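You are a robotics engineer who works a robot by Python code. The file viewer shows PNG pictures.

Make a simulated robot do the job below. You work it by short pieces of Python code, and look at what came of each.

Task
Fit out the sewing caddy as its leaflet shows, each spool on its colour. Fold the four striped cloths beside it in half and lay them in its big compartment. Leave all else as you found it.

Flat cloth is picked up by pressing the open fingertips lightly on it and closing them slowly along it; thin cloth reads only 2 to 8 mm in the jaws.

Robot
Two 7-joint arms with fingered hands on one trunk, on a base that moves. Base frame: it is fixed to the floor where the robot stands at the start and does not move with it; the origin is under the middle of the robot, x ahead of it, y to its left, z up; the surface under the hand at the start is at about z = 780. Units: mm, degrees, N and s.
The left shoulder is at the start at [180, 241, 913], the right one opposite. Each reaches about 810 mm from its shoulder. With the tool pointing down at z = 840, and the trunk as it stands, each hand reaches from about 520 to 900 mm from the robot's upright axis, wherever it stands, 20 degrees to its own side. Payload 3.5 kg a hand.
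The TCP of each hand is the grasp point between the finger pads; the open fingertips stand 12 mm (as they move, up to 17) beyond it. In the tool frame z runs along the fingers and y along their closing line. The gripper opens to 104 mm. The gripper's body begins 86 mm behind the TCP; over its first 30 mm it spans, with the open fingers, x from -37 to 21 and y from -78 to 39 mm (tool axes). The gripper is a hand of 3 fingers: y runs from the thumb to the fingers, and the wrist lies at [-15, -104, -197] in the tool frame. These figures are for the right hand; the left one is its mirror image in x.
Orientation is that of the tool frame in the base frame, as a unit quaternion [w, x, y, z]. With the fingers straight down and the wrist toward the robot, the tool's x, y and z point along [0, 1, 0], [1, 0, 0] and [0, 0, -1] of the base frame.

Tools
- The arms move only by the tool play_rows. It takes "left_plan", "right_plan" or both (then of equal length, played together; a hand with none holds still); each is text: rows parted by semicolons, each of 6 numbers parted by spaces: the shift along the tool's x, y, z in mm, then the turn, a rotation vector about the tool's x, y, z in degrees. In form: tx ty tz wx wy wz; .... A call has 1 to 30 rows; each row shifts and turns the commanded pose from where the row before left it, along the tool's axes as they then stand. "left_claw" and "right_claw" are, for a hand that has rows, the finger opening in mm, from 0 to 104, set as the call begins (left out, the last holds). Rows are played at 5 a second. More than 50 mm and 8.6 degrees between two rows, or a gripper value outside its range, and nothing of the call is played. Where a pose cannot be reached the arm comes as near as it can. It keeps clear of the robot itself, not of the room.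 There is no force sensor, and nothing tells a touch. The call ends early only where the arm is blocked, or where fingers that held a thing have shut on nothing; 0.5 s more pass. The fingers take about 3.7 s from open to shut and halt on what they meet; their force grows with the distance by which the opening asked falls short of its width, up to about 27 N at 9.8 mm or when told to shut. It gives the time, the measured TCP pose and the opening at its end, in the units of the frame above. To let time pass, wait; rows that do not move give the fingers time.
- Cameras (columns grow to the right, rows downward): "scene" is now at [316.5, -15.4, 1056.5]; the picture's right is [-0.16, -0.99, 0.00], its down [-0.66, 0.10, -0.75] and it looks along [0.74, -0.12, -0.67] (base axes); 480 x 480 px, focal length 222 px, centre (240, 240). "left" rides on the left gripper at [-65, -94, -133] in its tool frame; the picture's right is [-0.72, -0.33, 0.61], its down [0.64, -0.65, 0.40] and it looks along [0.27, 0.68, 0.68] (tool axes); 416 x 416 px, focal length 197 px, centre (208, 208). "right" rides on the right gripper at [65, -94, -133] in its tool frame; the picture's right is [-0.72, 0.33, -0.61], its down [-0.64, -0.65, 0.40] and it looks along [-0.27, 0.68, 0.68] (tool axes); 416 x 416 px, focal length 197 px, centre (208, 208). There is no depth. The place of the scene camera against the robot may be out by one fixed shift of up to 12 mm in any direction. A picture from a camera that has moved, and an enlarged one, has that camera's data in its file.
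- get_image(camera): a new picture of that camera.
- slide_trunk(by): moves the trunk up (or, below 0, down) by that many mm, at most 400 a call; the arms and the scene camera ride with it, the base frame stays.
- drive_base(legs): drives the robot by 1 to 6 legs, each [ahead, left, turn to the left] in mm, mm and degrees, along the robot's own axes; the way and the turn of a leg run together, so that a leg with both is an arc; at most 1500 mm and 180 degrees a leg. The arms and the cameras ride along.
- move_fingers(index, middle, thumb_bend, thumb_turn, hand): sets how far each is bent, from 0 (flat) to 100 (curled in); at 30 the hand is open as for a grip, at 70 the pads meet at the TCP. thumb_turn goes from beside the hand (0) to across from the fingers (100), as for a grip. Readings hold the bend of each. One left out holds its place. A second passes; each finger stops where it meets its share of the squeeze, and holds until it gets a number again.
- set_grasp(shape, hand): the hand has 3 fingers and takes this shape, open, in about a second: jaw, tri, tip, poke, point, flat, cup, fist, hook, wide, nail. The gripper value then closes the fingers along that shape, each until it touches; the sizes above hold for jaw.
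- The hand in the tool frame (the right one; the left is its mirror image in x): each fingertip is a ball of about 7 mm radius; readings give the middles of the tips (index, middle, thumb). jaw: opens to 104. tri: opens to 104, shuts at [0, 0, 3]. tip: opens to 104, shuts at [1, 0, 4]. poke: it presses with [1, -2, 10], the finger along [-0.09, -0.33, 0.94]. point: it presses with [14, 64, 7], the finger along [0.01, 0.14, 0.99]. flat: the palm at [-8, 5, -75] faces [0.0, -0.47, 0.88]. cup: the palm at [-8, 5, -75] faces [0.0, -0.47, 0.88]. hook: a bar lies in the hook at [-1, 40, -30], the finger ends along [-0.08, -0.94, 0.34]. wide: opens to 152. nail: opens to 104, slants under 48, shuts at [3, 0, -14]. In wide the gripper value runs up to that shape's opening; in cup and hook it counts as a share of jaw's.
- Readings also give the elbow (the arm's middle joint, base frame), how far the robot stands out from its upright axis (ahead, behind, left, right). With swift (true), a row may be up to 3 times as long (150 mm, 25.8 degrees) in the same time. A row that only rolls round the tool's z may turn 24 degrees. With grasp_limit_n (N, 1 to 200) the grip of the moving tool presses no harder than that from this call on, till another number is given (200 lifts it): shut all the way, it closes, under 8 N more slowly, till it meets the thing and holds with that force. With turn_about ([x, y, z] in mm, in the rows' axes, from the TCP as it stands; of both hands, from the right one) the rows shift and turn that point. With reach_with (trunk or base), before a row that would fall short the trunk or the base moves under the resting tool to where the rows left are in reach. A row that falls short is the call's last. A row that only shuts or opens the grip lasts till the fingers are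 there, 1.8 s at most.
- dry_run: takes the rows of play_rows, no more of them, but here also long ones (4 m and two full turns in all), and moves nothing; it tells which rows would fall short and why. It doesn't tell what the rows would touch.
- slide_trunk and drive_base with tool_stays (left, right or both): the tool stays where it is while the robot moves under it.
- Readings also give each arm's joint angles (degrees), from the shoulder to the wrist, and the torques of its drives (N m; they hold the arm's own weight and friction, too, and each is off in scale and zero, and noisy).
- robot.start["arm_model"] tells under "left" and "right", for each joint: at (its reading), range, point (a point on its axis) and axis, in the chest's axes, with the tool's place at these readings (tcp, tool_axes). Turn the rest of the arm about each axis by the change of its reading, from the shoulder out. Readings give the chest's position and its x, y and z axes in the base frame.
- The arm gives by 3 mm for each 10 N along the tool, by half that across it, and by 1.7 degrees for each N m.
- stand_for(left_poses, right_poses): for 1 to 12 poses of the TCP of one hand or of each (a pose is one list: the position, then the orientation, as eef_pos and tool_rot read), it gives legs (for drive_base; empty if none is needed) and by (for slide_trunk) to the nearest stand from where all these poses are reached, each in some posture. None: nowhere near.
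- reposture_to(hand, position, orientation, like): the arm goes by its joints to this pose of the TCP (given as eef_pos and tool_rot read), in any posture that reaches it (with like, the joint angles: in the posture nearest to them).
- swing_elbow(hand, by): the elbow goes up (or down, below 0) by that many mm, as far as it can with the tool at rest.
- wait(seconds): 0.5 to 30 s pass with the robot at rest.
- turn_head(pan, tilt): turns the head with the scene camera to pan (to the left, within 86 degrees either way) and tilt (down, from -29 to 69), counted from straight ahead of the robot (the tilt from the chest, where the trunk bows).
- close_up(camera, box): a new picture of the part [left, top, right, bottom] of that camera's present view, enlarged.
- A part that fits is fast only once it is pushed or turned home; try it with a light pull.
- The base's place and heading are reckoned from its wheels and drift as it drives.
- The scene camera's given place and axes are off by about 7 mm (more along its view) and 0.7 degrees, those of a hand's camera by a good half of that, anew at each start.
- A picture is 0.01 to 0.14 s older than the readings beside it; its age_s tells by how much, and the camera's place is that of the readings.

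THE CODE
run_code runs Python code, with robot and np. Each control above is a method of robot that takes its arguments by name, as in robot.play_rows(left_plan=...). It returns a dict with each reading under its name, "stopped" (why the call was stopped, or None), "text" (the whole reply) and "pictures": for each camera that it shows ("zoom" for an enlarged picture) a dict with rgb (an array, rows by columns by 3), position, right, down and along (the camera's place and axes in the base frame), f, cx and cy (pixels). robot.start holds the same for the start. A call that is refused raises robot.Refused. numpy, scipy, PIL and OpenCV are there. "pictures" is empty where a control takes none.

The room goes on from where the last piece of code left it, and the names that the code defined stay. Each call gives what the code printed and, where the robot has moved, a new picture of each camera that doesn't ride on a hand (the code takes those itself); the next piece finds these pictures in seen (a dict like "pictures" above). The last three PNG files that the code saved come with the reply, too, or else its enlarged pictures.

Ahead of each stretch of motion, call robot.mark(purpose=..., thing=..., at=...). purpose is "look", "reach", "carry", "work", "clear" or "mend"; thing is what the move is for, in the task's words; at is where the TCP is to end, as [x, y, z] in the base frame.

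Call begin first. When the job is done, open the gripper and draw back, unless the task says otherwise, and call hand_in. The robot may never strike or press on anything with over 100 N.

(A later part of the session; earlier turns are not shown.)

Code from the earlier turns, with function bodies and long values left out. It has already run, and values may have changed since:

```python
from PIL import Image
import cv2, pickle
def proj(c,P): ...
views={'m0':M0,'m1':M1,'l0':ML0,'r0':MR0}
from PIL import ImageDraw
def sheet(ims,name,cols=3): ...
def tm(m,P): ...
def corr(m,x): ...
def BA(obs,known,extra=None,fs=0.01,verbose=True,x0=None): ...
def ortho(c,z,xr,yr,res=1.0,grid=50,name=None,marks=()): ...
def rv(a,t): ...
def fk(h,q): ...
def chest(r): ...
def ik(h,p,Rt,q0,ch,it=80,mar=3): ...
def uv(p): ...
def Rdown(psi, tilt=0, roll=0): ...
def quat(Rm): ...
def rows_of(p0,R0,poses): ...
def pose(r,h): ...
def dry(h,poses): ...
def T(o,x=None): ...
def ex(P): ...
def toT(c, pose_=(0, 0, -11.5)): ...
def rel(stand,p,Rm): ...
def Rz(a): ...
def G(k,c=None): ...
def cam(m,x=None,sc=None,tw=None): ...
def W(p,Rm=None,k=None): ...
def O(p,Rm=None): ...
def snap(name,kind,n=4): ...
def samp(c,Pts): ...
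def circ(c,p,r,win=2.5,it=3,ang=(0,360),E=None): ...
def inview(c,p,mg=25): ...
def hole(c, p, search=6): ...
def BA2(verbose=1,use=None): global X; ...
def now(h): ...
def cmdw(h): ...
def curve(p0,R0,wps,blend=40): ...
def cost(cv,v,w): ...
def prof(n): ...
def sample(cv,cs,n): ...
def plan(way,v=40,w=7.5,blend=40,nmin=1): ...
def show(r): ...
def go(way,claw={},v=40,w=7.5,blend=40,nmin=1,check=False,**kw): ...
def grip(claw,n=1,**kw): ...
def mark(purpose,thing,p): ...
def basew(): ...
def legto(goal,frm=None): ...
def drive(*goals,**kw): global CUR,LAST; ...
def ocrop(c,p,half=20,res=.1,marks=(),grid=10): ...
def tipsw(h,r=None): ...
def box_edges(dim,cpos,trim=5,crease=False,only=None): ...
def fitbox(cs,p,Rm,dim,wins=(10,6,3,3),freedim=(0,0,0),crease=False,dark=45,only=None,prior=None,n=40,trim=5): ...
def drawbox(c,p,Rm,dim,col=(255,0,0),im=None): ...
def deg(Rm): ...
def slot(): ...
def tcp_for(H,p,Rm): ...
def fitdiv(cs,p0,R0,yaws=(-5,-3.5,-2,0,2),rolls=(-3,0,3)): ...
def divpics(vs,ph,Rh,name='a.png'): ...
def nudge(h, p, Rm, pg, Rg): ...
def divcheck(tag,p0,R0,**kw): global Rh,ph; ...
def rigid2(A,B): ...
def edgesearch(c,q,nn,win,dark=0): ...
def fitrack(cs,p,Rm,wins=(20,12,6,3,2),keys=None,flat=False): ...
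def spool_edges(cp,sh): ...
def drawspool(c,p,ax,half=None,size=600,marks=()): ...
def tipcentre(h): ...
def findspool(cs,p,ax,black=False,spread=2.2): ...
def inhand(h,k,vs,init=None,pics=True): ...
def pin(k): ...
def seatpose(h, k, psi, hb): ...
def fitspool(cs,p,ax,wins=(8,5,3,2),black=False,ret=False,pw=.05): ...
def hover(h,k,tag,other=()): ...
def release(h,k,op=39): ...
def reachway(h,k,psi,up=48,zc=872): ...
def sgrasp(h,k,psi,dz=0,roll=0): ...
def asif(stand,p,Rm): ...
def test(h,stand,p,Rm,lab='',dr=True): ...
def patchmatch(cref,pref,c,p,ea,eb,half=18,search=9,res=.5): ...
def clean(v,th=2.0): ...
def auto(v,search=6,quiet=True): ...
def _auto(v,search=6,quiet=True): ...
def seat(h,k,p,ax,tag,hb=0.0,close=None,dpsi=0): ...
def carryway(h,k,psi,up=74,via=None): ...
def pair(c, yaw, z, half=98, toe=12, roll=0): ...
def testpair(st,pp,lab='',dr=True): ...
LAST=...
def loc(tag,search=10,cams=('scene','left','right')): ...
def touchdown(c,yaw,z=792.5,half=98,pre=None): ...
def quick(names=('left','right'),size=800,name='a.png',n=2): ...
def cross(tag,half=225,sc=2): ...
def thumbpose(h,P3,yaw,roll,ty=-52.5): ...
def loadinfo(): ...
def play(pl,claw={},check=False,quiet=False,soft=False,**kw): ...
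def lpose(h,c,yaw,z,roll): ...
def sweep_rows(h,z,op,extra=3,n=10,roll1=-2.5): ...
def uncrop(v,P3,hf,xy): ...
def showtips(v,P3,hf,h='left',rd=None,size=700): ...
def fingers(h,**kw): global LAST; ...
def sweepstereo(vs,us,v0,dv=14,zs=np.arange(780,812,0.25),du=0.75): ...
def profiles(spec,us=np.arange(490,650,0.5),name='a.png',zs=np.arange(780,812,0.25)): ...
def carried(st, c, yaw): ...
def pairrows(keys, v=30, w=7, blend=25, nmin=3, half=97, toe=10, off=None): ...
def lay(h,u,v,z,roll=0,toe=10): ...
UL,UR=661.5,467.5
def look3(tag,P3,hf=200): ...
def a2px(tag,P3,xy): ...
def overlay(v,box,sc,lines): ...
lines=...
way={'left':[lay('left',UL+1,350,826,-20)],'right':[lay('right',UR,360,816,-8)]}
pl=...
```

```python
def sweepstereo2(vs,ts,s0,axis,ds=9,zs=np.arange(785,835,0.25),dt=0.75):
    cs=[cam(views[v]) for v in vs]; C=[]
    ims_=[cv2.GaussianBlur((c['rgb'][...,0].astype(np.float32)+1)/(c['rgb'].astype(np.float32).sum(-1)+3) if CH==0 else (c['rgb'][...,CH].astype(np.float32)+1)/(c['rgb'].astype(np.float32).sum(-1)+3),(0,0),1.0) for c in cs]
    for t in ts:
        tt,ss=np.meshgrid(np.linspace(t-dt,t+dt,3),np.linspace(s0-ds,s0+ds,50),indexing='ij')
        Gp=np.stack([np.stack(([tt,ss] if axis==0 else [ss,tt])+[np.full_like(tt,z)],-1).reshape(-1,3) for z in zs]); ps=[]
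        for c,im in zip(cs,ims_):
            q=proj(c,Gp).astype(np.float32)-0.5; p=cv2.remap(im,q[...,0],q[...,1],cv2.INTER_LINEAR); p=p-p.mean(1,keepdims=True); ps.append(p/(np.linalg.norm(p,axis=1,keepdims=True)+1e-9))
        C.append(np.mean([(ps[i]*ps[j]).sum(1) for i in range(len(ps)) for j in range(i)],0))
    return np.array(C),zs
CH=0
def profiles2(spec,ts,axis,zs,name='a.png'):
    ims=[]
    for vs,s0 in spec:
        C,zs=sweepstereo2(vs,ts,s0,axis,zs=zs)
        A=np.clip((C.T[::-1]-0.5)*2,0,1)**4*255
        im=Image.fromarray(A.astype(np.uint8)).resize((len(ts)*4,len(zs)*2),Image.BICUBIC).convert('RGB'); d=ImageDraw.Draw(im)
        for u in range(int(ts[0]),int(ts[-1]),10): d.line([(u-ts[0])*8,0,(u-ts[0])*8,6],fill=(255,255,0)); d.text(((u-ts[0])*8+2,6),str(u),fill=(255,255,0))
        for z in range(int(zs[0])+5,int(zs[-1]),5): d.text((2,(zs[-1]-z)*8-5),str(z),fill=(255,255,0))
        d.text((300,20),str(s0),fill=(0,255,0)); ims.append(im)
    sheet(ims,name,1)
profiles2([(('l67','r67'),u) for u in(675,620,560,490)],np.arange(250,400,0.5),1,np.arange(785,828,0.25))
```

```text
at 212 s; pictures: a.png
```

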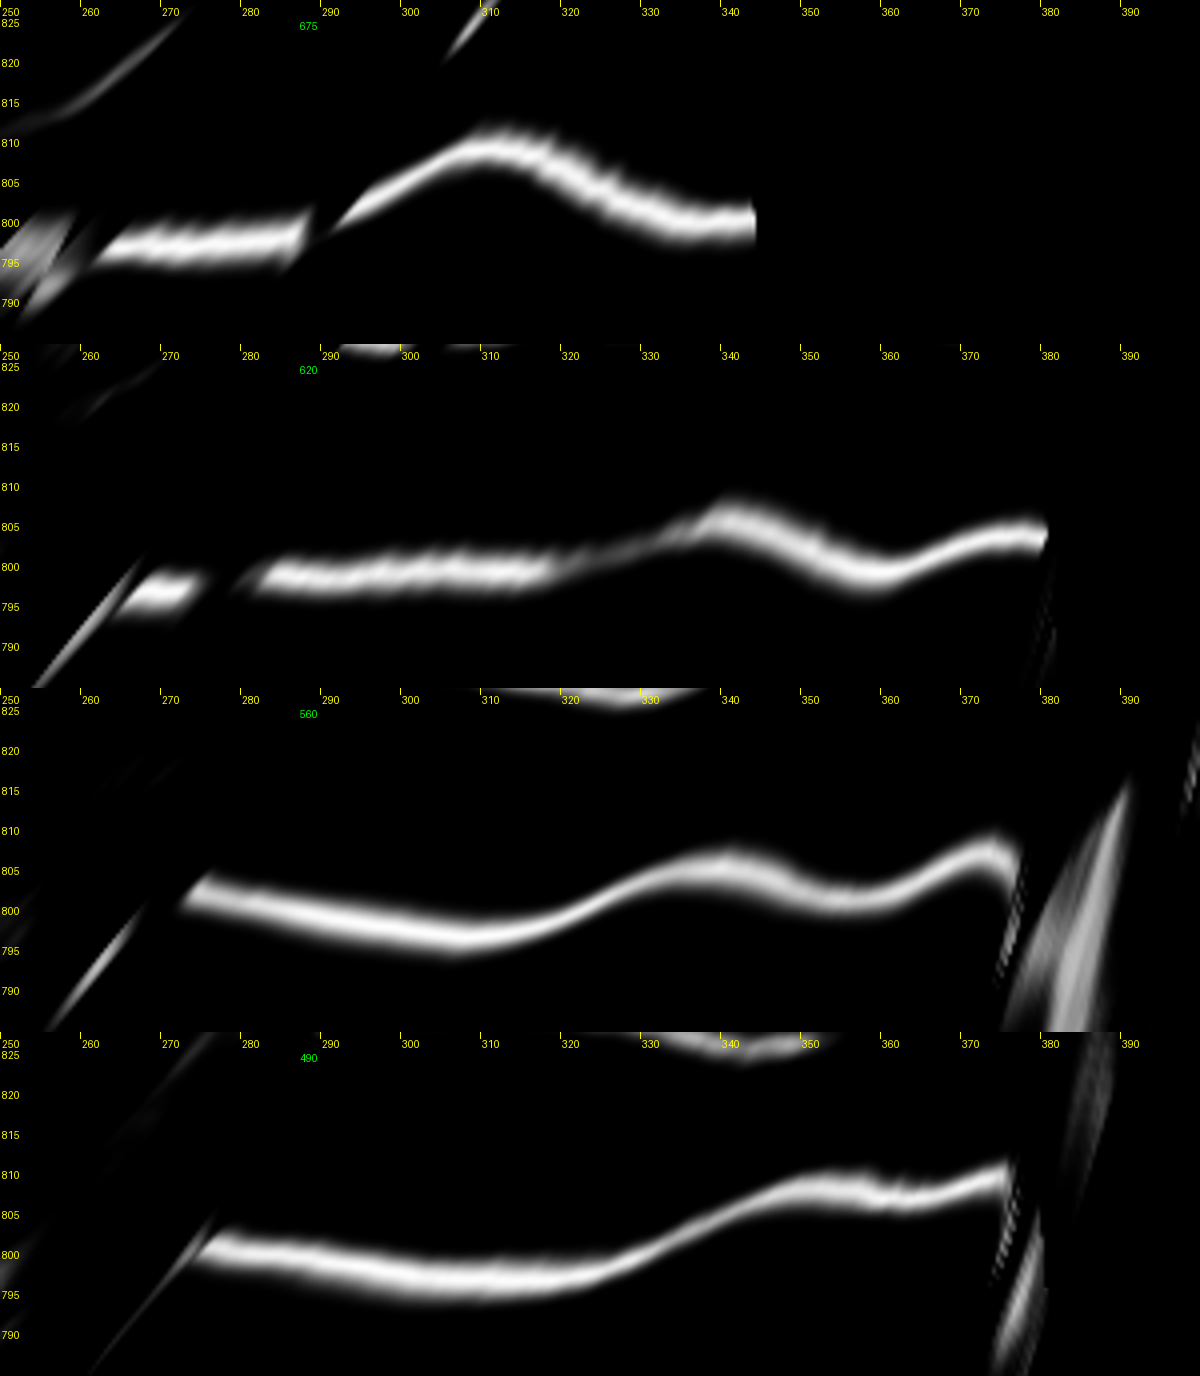

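```python
Rf=Rdown(-50,0,9)
def fingerpose(P3,Rm,h='left',ty=47): return np.array(P3,float)-Rm@np.array([2.5 if h=='left' else -2.5,ty,3.8]),Rm
A_=fingerpose([678,304,801.5],Rf); B_=fingerpose([678,272,801.5],Rf)
print(A_[0],'thumb',A_[0]+Rf@[0,-47,3])
b_=basew(); cR=Rz(b_[2])@np.array([590,-150,0])+[b_[0],b_[1],930]; print(cR)
pl=plan({'left':[(A_[0]+[0,0,25],Rf),(A_[0]+[0,0,5],Rf)],'right':[(cR,Rdown(b_[2]+10))]},v=22,w=6.5,blend=15)
pl['left']+=[A_,A_]; n=5
for s in np.cumsum(prof(n))/prof(n).sum(): pl['left'].append((A_[0]+(B_[0]-A_[0])*s,Rf))
pl['left']+=[(B_[0]+[0,0,8],Rf),(B_[0]+[0,0,25],Rf),(B_[0]+[0,0,40],Rf)]
nn=len(pl['left']); pr=plan({'right':[(cR,Rdown(b_[2]+10))]},v=22,w=6.5)['right']; print(nn,len(pr))
pl['right']=pr+[pr[-1]]*(nn-len(pr))
print(play(pl,check=True))
print(min(np.linalg.norm(a[0]-b[0]) for a,b in zip(pl['left'],pl['right'])))
for i in range(0,nn,3):
    (pa,Ra),(pb,Rb)=pl['left'][i],pl['right'][i]; print(i,np.round(pa),np.round(pb),'cams',round(np.linalg.norm(pa+Ra@[-65,-94,-133]-pb-Rb@[65,-94,-133])),'wrists',round(np.linalg.norm(pa+Ra@[15,-104,-197]-pb-Rb@[-15,-104,-197])))
```

```text
[646.6 337.5 812.6] thumb [616.5 373.4 817. ]
[465.4 106.8 930. ]
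22 12
22 rows: ['every row is in reach']
True
191.22115990665444
0 [665. 345. 878.] [477. 323. 902.] cams 97 wrists 257
3 [659. 342. 865.] [473. 259. 910.] cams 115 wrists 271
6 [653. 340. 852.] [470. 195. 918.] cams 146 wrists 301
9 [647. 338. 836.] [467. 131. 927.] cams 190 wrists 342
12 [647. 337. 813.] [465. 107. 930.] cams 224 wrists 372
15 [647. 325. 813.] [465. 107. 930.] cams 216 wrists 364
18 [647. 305. 813.] [465. 107. 930.] cams 205 wrists 351
21 [647. 305. 853.] [465. 107. 930.] cams 188 wrists 341
at 212 s; pictures: scene
```

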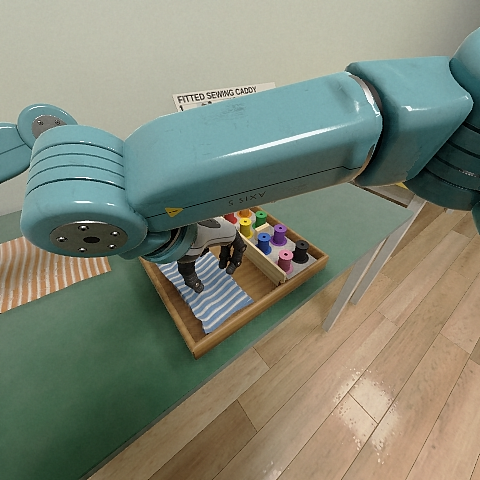

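```python
mark('work','blue cloth',B_[0])
play(pl,{'left':80,'right':52},soft=True)
look3('68',[560,300,820])
sheet([ortho(cam(views[v]),797,(410,750),(180,430),0.5,grid=50) for v in('m68','l68','r68')],'a.png',3)
```

```text
t 216.4 stop None
 left [646.1 304.4 852.2] err [-0.5 -1.1 -0.4] [-0. -0. -0.] open 82.2 q [108, 34, -86, 97, 69, -77, 53]
 right [464.9 106.  929.4] err [-0.5 -0.7 -0.6] [-0.   0.3 -0.1] open 49.3 q [130, 42, -101, 110, -105, 69, -118] left joints allow a turn about the tool's z of: [100.0, -110.0] right joints allow a turn about the tool's z of: [140.0, -30.0]
at 216 s; pictures: scene, b.png, a.png
```

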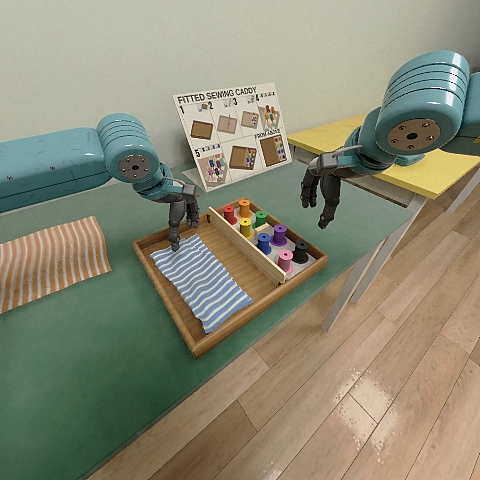

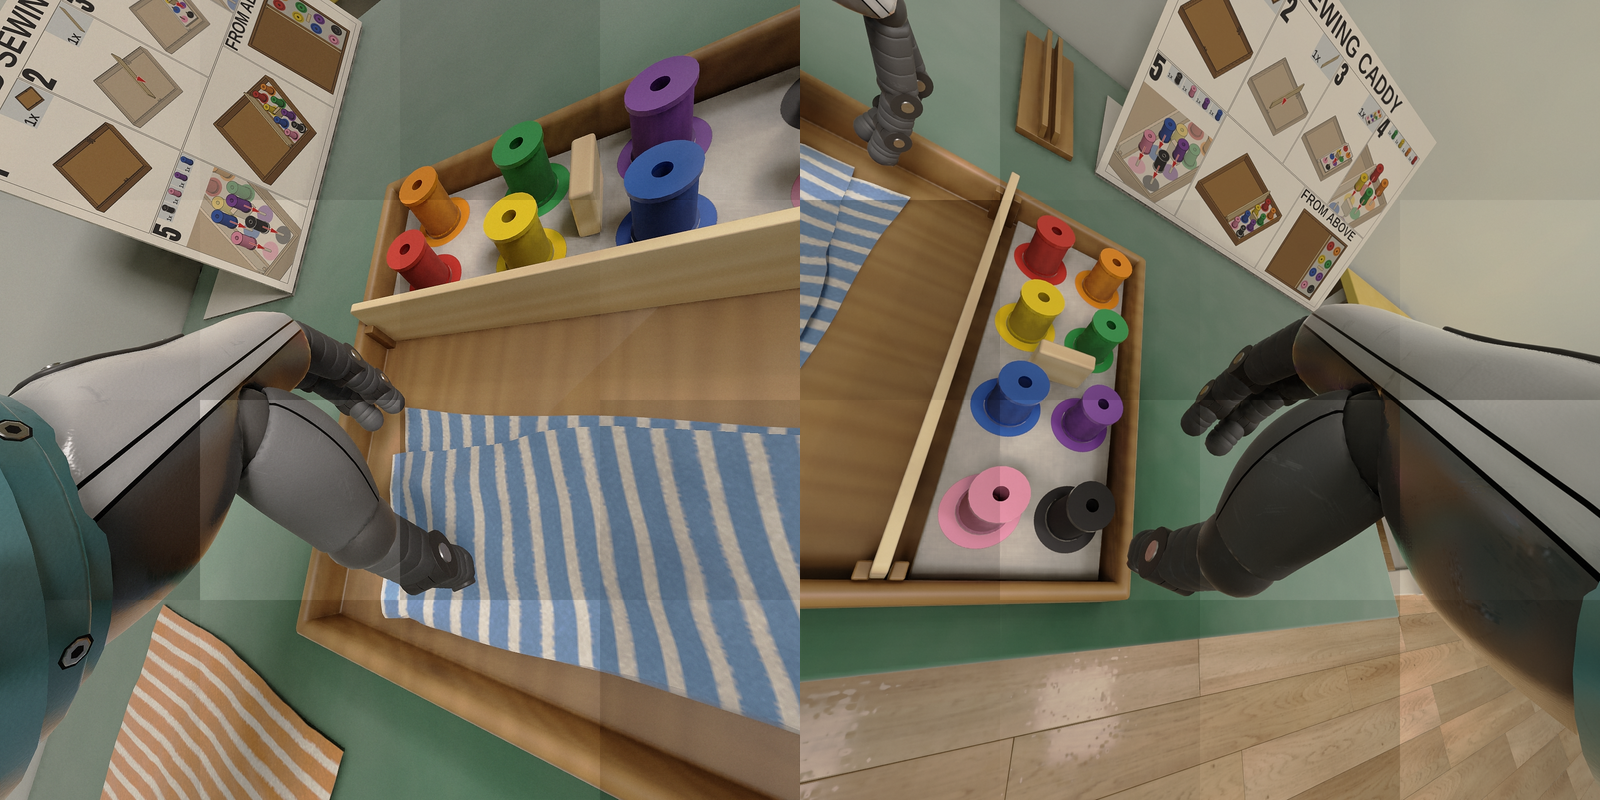

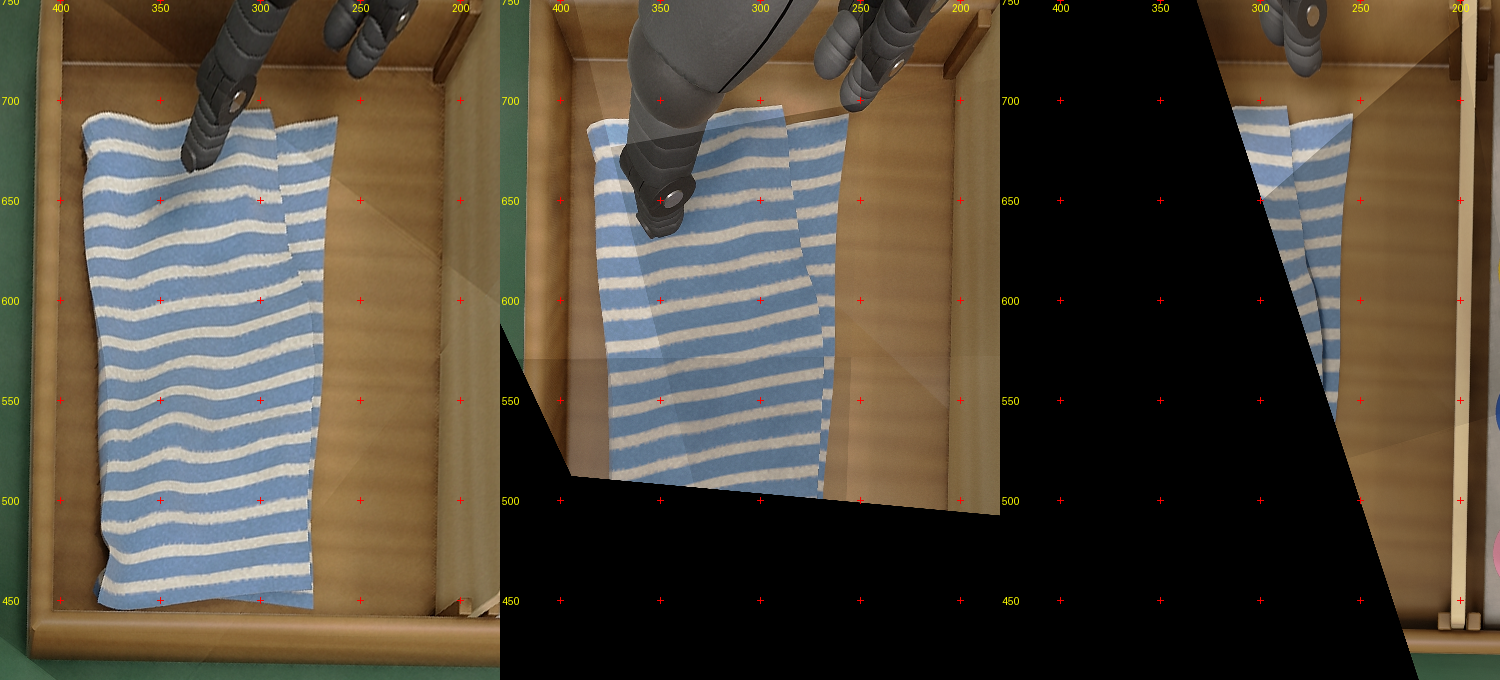

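```python
A_=fingerpose([678,310,799.2],Rf,ty=48); B_=fingerpose([678,298,799.2],Rf,ty=48)
mark('mend','blue cloth',B_[0]+[0,-22,0])
pl=plan({'left':[(A_[0]+[0,0,22],Rf),(A_[0]+[0,0,4],Rf)]},v=16,blend=12)
pl['left']+=[A_,(A_[0]*.6+B_[0]*.4,Rf),B_]
play(pl,soft=True)
print(tipsw('left'))
look3('69',[660,300,800])
sheet([ortho(cam(views[v]),796,(580,730),(230,410),0.3,grid=20) for v in('m68','m69','l68','l69')],'a.png',2)
```

```text
t 218.4 stop None
 left [645.2 331.5 810.5] err [-0.8 -0.8  0. ] [0.1 0.  0.1] open 81.8 q [103, 39, -87, 103, 64, -74, 55]
 right [465.  106.1 929.3] err [-0.4 -0.7 -0.7] [-0.   0.3 -0.1] open 49.3 q [130, 42, -101, 110, -105, 69, -118] left joints allow a turn about the tool's z of: [120.0, -130.0]
[[669.9 292.8 799.1]
 [683.8 304.  799.2]
 [614.6 368.6 815.4]]
at 218 s; pictures: scene, b.png, a.png
```

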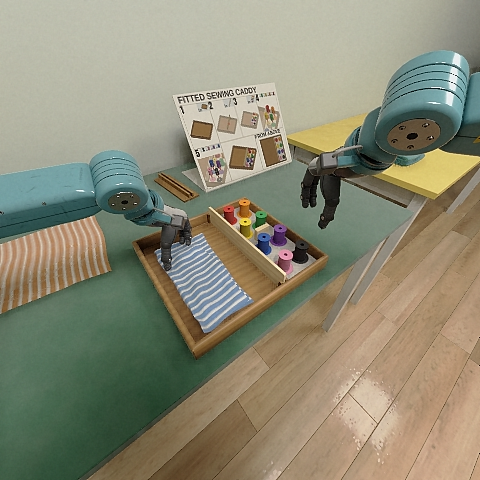

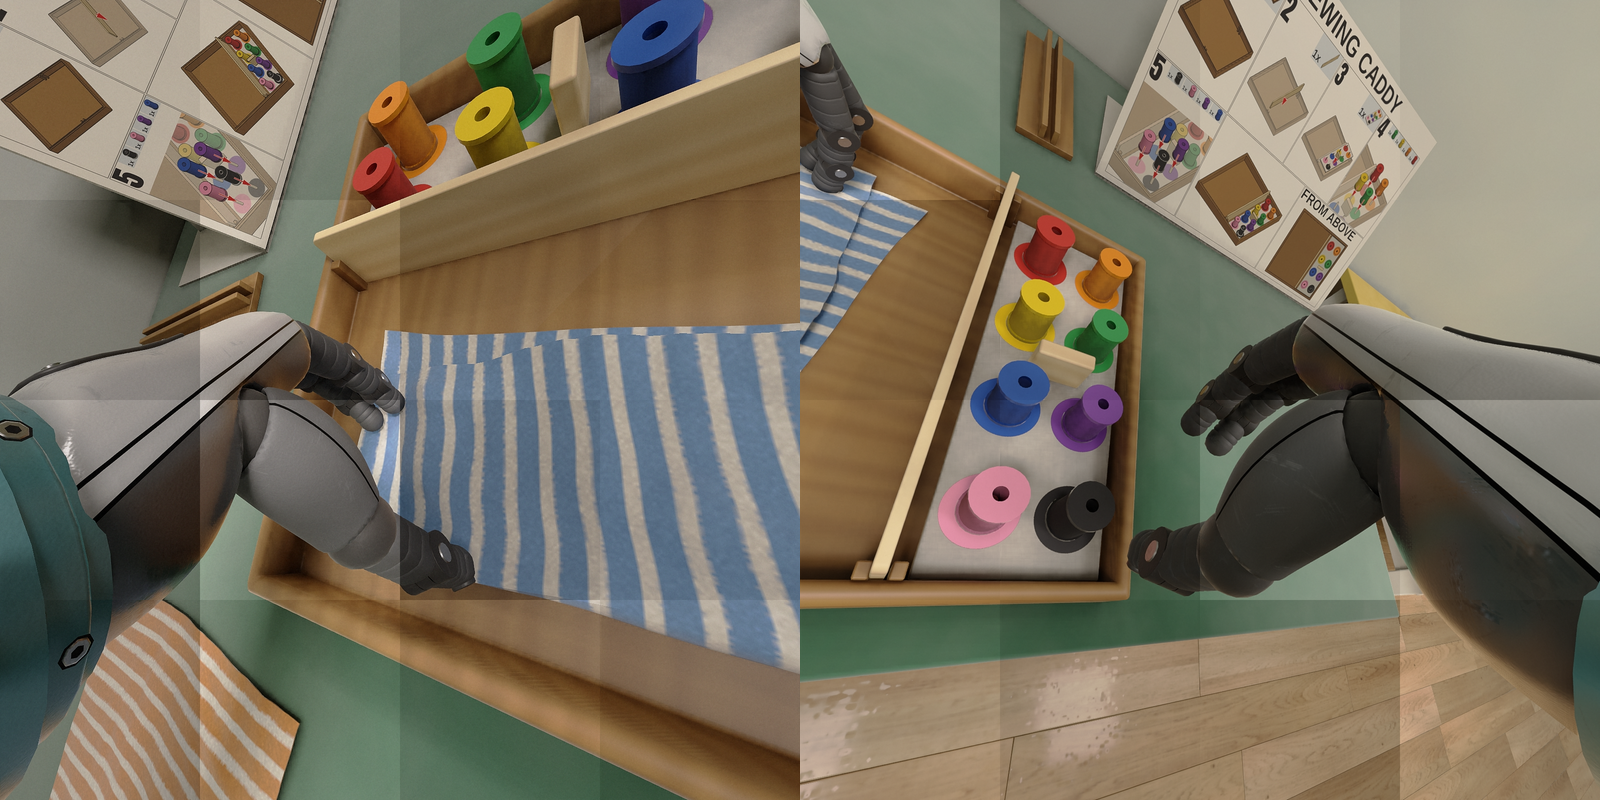

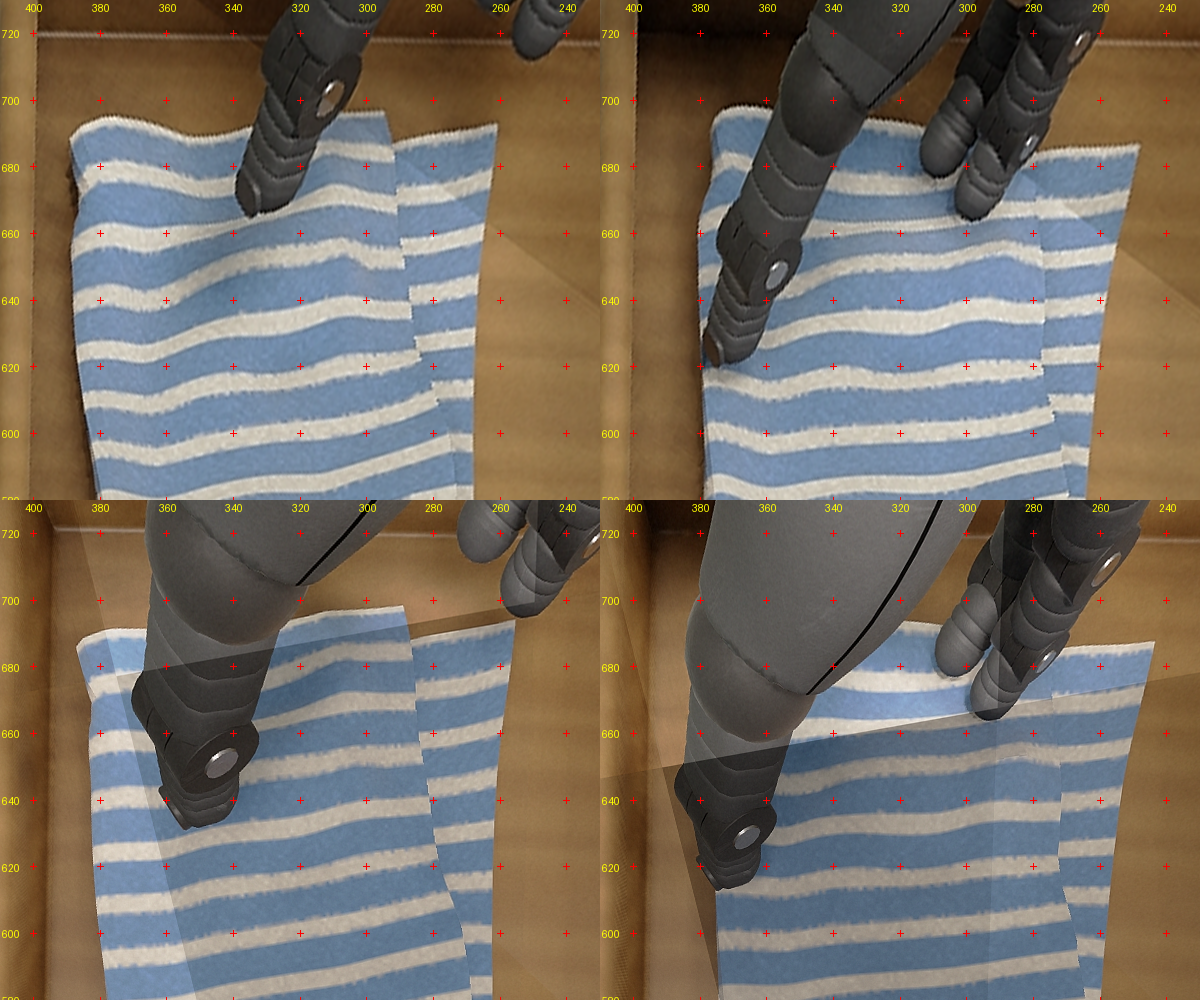

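```python
p_,R_=cmdw('left')
play({'left':[(p_+[0,-2,1.5],R_),(p_+[0,-7,1.5],R_),(p_+[0,-11,1.5],R_)]},soft=True,quiet=True)
print(tipsw('left'))
look3('70',[660,300,800])
sheet([ortho(cam(views[v]),796,(580,730),(220,400),0.3,grid=20) for v in('m69','m70','l69','l70')],'a.png',2)
```

```text
[[670.5 281.9 800.3]
 [684.4 293.1 800.5]
 [615.3 357.9 816.7]]
at 220 s; pictures: scene, b.png, a.png
```

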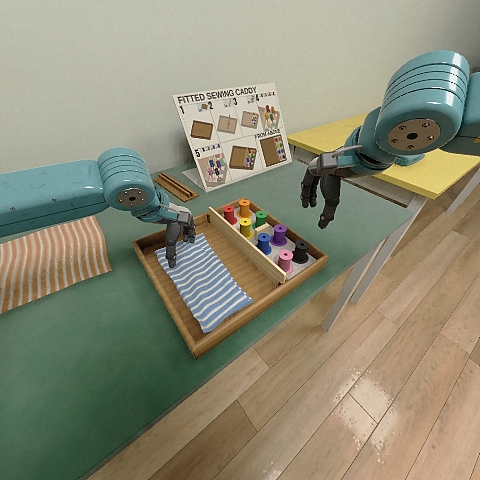

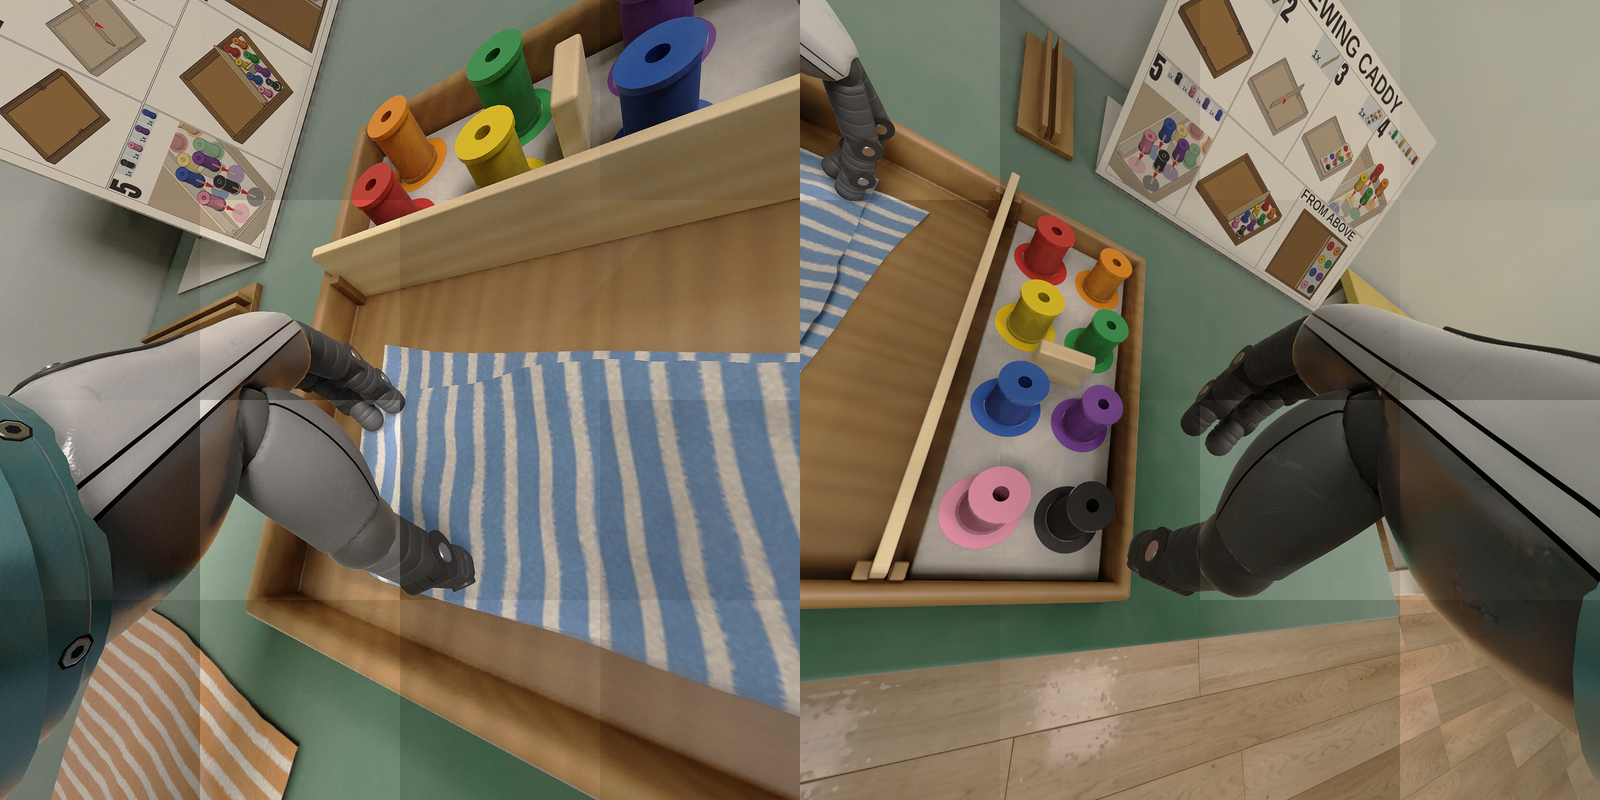

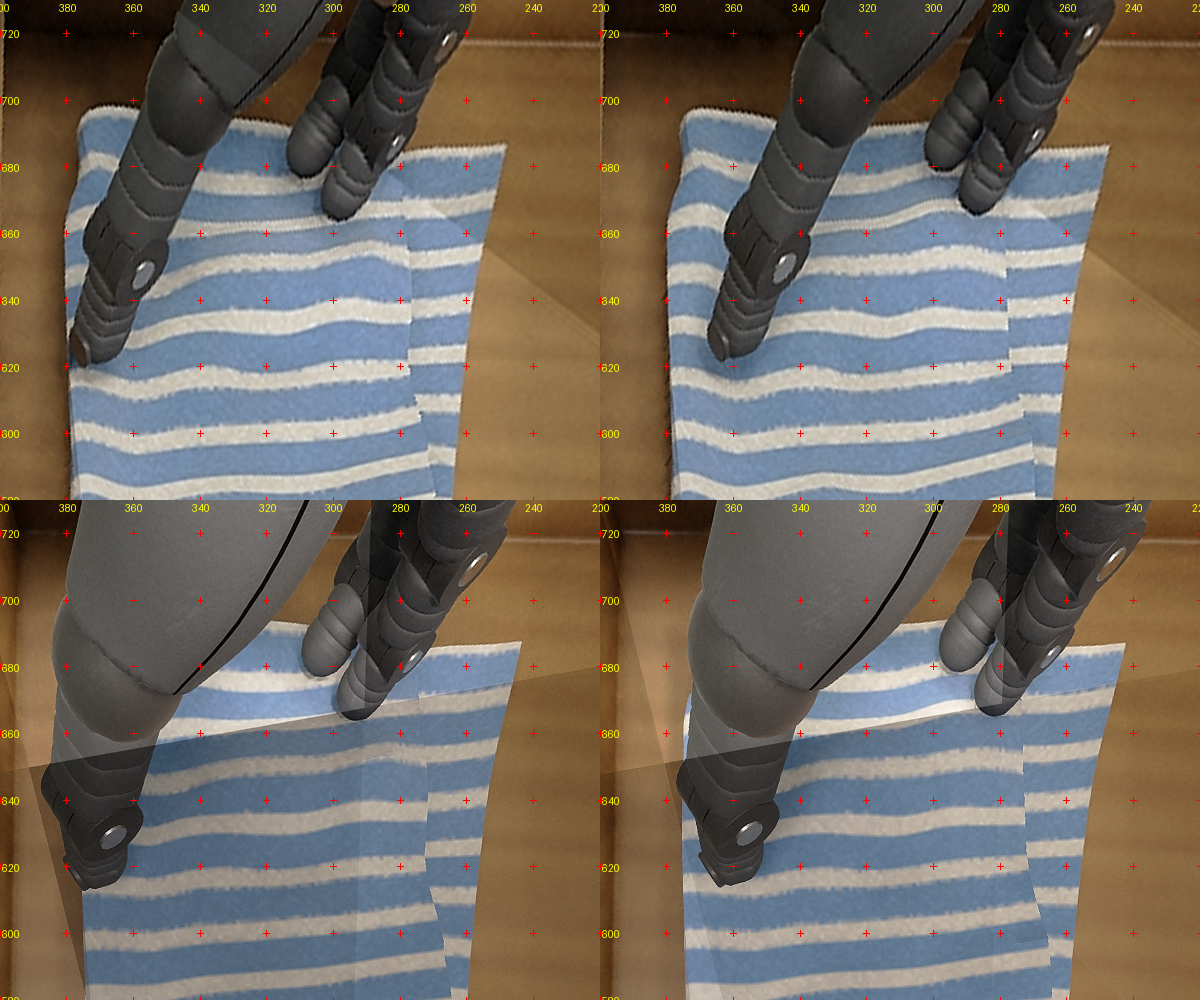

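```python
Rg=Rdown(-50,8,9); tl=np.array(LAST['left_fingertips'][0])
def ipose(P3): return np.array(P3,float)-Rg@tl,Rg
A_=ipose([673,250.5,798.4]); B_=ipose([675,268,798.4]); p_,R_=cmdw('left')
print([np.round(A_[0]+Rg@np.array(t),1) for t in LAST['left_fingertips']])
mark('work','blue cloth',B_[0])
pl=plan({'left':[(p_+[0,0,14],R_),(A_[0]+[0,0,15],Rg),(A_[0]+[0,0,3.5],Rg)]},v=13,w=4,blend=7)
pl['left']+=[A_]; n=4
for s in np.cumsum(prof(n))/prof(n).sum(): pl['left'].append((A_[0]+(B_[0]-A_[0])*s,Rg))
pl['left']+=[(B_[0]+[0,0,8],Rg),(B_[0]+[0,0,24],Rg),(B_[0]+[0,0,38],Rg)]
if play(pl,check=True):
    play(pl,soft=True)
    look3('71',[660,300,800])
    sheet([ortho(cam(views[v]),796,(420,730),(220,410),0.4,grid=20) for v in('m70','m71','l71')],'a.png',3)
```

```text
[array([673. , 250.5, 798.4]), array([686.8, 261.6, 801. ]), array([616. , 325. , 815.3])]
14 rows: ['every row is in reach']
t 222.7 stop None
 left [648.5 305.3 848.8] err [-0.6 -0.4  0.3] [-0.3  0.   0. ] open 82.2 q [109, 30, -88, 97, 64, -82, 54]
 right [465.  106.1 929.3] err [-0.4 -0.7 -0.7] [-0.   0.3 -0.1] open 49.3 q [130, 42, -101, 110, -105, 69, -118] left joints allow a turn about the tool's z of: [110.0, -110.0]
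at 223 s; pictures: scene, b.png, a.png
```

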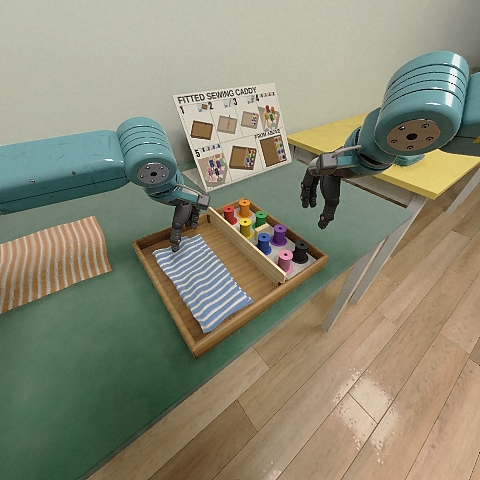

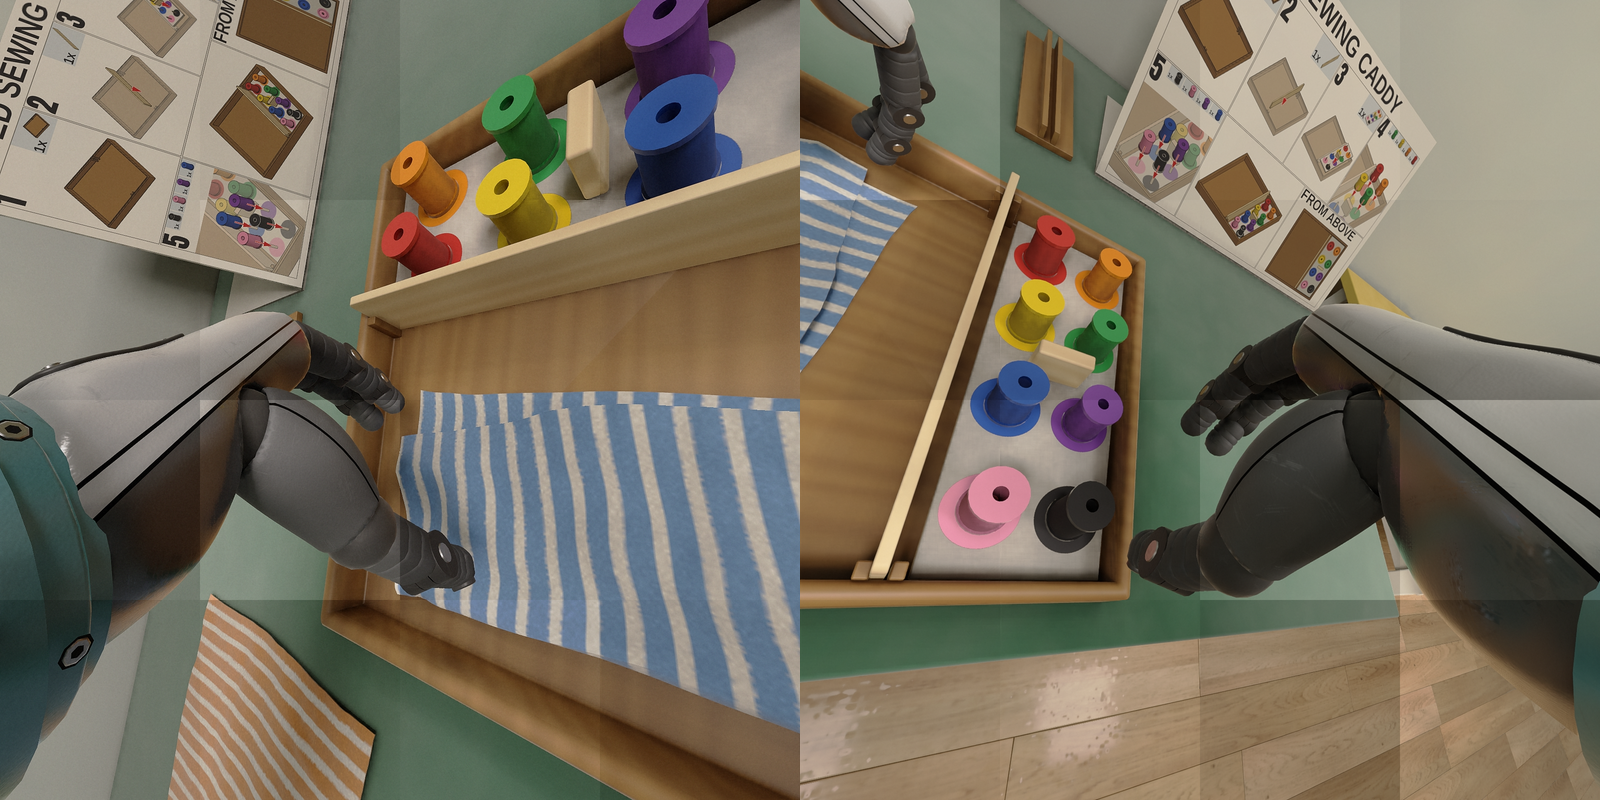

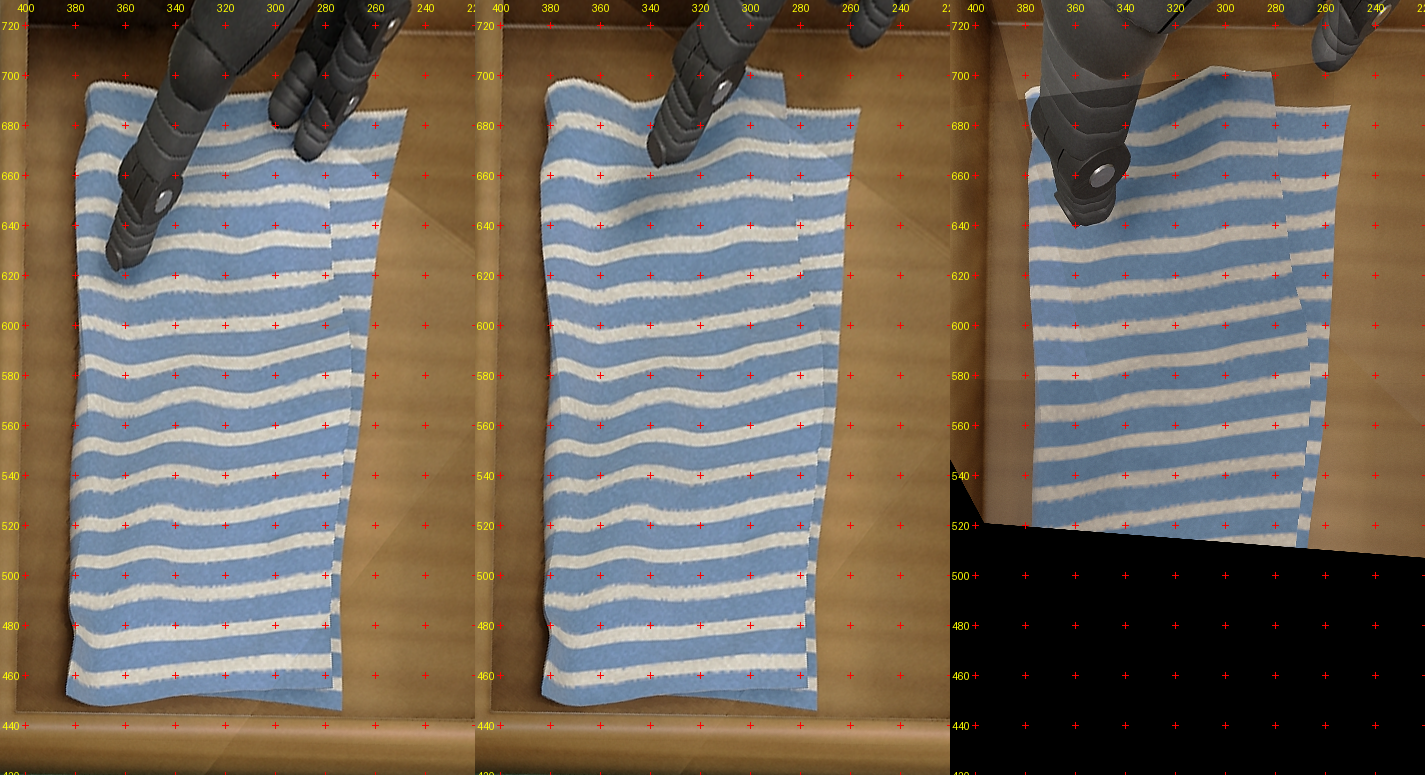

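```python
mkO=[(716,470),(726,719),(960,453),(978,702)]
sheet([ortho(cam(views[v]),783,(690,1010),(430,750),0.45,grid=50,marks=mkO) for v in('m57','m56')],'a.png',2)
for st in((100,588,0),(105,588,0),(105,590,-3)):
    testpair(st,pair((872,586),-2,789.5,half=97,toe=5),f'{st} pick')
```

```text
(100, 588, 0) pick 
   left rel [775.  95. 790.] e 0 q [104, 9, -95, 43, 71, -52, 36] elbow [ 528.  843. 1017.]
   right rel [769. -99. 790.] e 0 q [104, 9, -96, 46, -112, 54, -137] elbow [ 526.  326. 1018.]
   every row is in reach
(105, 588, 0) pick 
   left rel [770.  95. 790.] e 0 q [104, 10, -96, 46, 70, -52, 38] elbow [ 533.  850. 1018.]
   right rel [764. -99. 790.] e 0 q [104, 10, -96, 49, -113, 54, -135] elbow [ 531.  319. 1019.]
   every row is in reach
(105, 590, -3) pick 
   left rel [764. 133. 790.] e 0 q [105, 17, -97, 54, 68, -53, 43] elbow [ 543.  866. 1022.]
   right rel [768. -61. 790.] e 0 q [103, 3, -95, 40, -111, 53, -141] elbow [ 519.  339. 1016.]
   every row is in reach
at 223 s; pictures: scene, a.png
```

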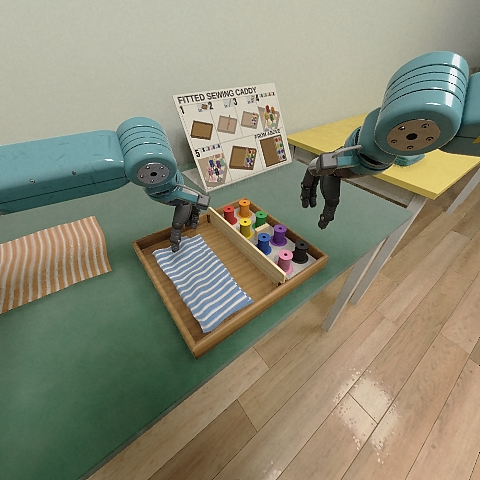

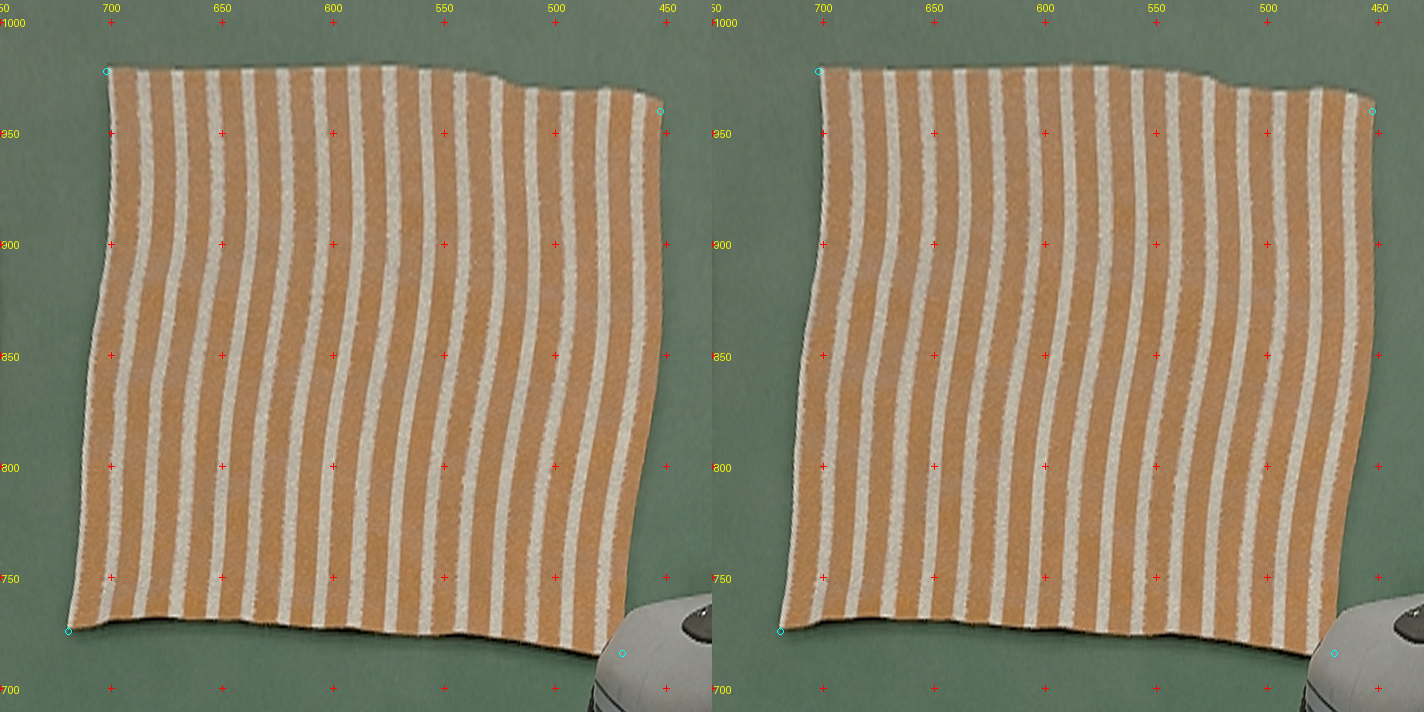

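```python
OST=(102,588,0)
c_,y_=carried(OST,(866,584),-3.5); pp=pair(c_,y_,895,97,5,-0.5); print(c_,y_)
mark('reach','orange cloth',[870,584,790])
p_,R_=cmdw('left')
pl=plan({'left':[(p_+[15,-10,50],R_),pp['left']],'right':[pp['right']]},v=36,blend=30)
if play(pl,check=True):
    play(pl,{'left':52},soft=True)
    for h in('left','right'): fingers(h,index=67,middle=67,thumb_bend=30,thumb_turn=100)
    drive(OST)
    loc('72')
    print(LAST['left_fingertips'],LAST['right_fingertips'])
    sheet([ortho(cam(views[v]),784,(690,1010),(430,750),0.62,grid=50) for v in('m72','l72','r72')],'a.png',3)
    sheet([Image.fromarray(views[v]['rgb']).resize((800,800),Image.LANCZOS) for v in('l72','r72')],'b.png',2)
```

```text
[692.3 115. ] -41.45017323624743
7 rows: ['every row is in reach']
t 224.6 stop None
 left [756.  186.8 894.8] err [-0.5 -0.9 -0.2] [-0.1  0.2  0.1] open 52.7 q [109, 10, -81, 46, 67, -65, 30]
 right [628.  42. 894.] err [-0.1 -0.2 -1. ] [-0.2  0.1 -0.1] open 49.3 q [118, 12, -101, 53, -102, 61, -134] left joints allow a turn about the tool's z of: [30.0, -40.0] right joints allow a turn about the tool's z of: [40.0, -20.0]
left t 225.9 None [66.0, 66.0, 34.0, 98.0] [[-6.5, 11.6, 4.3], [11.3, 12.6, 3.3], [0.3, -58.8, 2.2]] 56.4
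right t 227.2 None [66.0, 66.0, 34.0, 97.0] [[5.8, 12.2, 3.9], [-11.1, 11.9, 4.3], [-0.7, -59.6, 1.1]] 57.4
t 229.6 stop None
 left [870.6 681.7 894.5] err [0. 0. 0.] [0. 0. 0.] open 55.8 q [109, 10, -81, 46, 67, -65, 31]
 right [859.3 488.1 894.2] err [0. 0. 0.] [0. 0. 0.] open 55.8 q [118, 12, -101, 54, -102, 61, -134]
base [100.5 585.2   0.1] [321.0, 523.1, 1042.9] [820.0, 240.0, 340.0, 350.0]
base [101.9 583.3   0.1] [-1.5  7.4  0.2] {'m72': 6, 'l72': 0, 'r72': 2}
[[-5.1, 10.6, 3.9], [11.0, 10.3, 4.0], [0.3, -59.2, 1.2]] [[5.4, 11.4, 4.0], [-11.1, 11.9, 4.3], [0.4, -59.6, 0.1]]
at 230 s; pictures: scene, a.png, b.png
```

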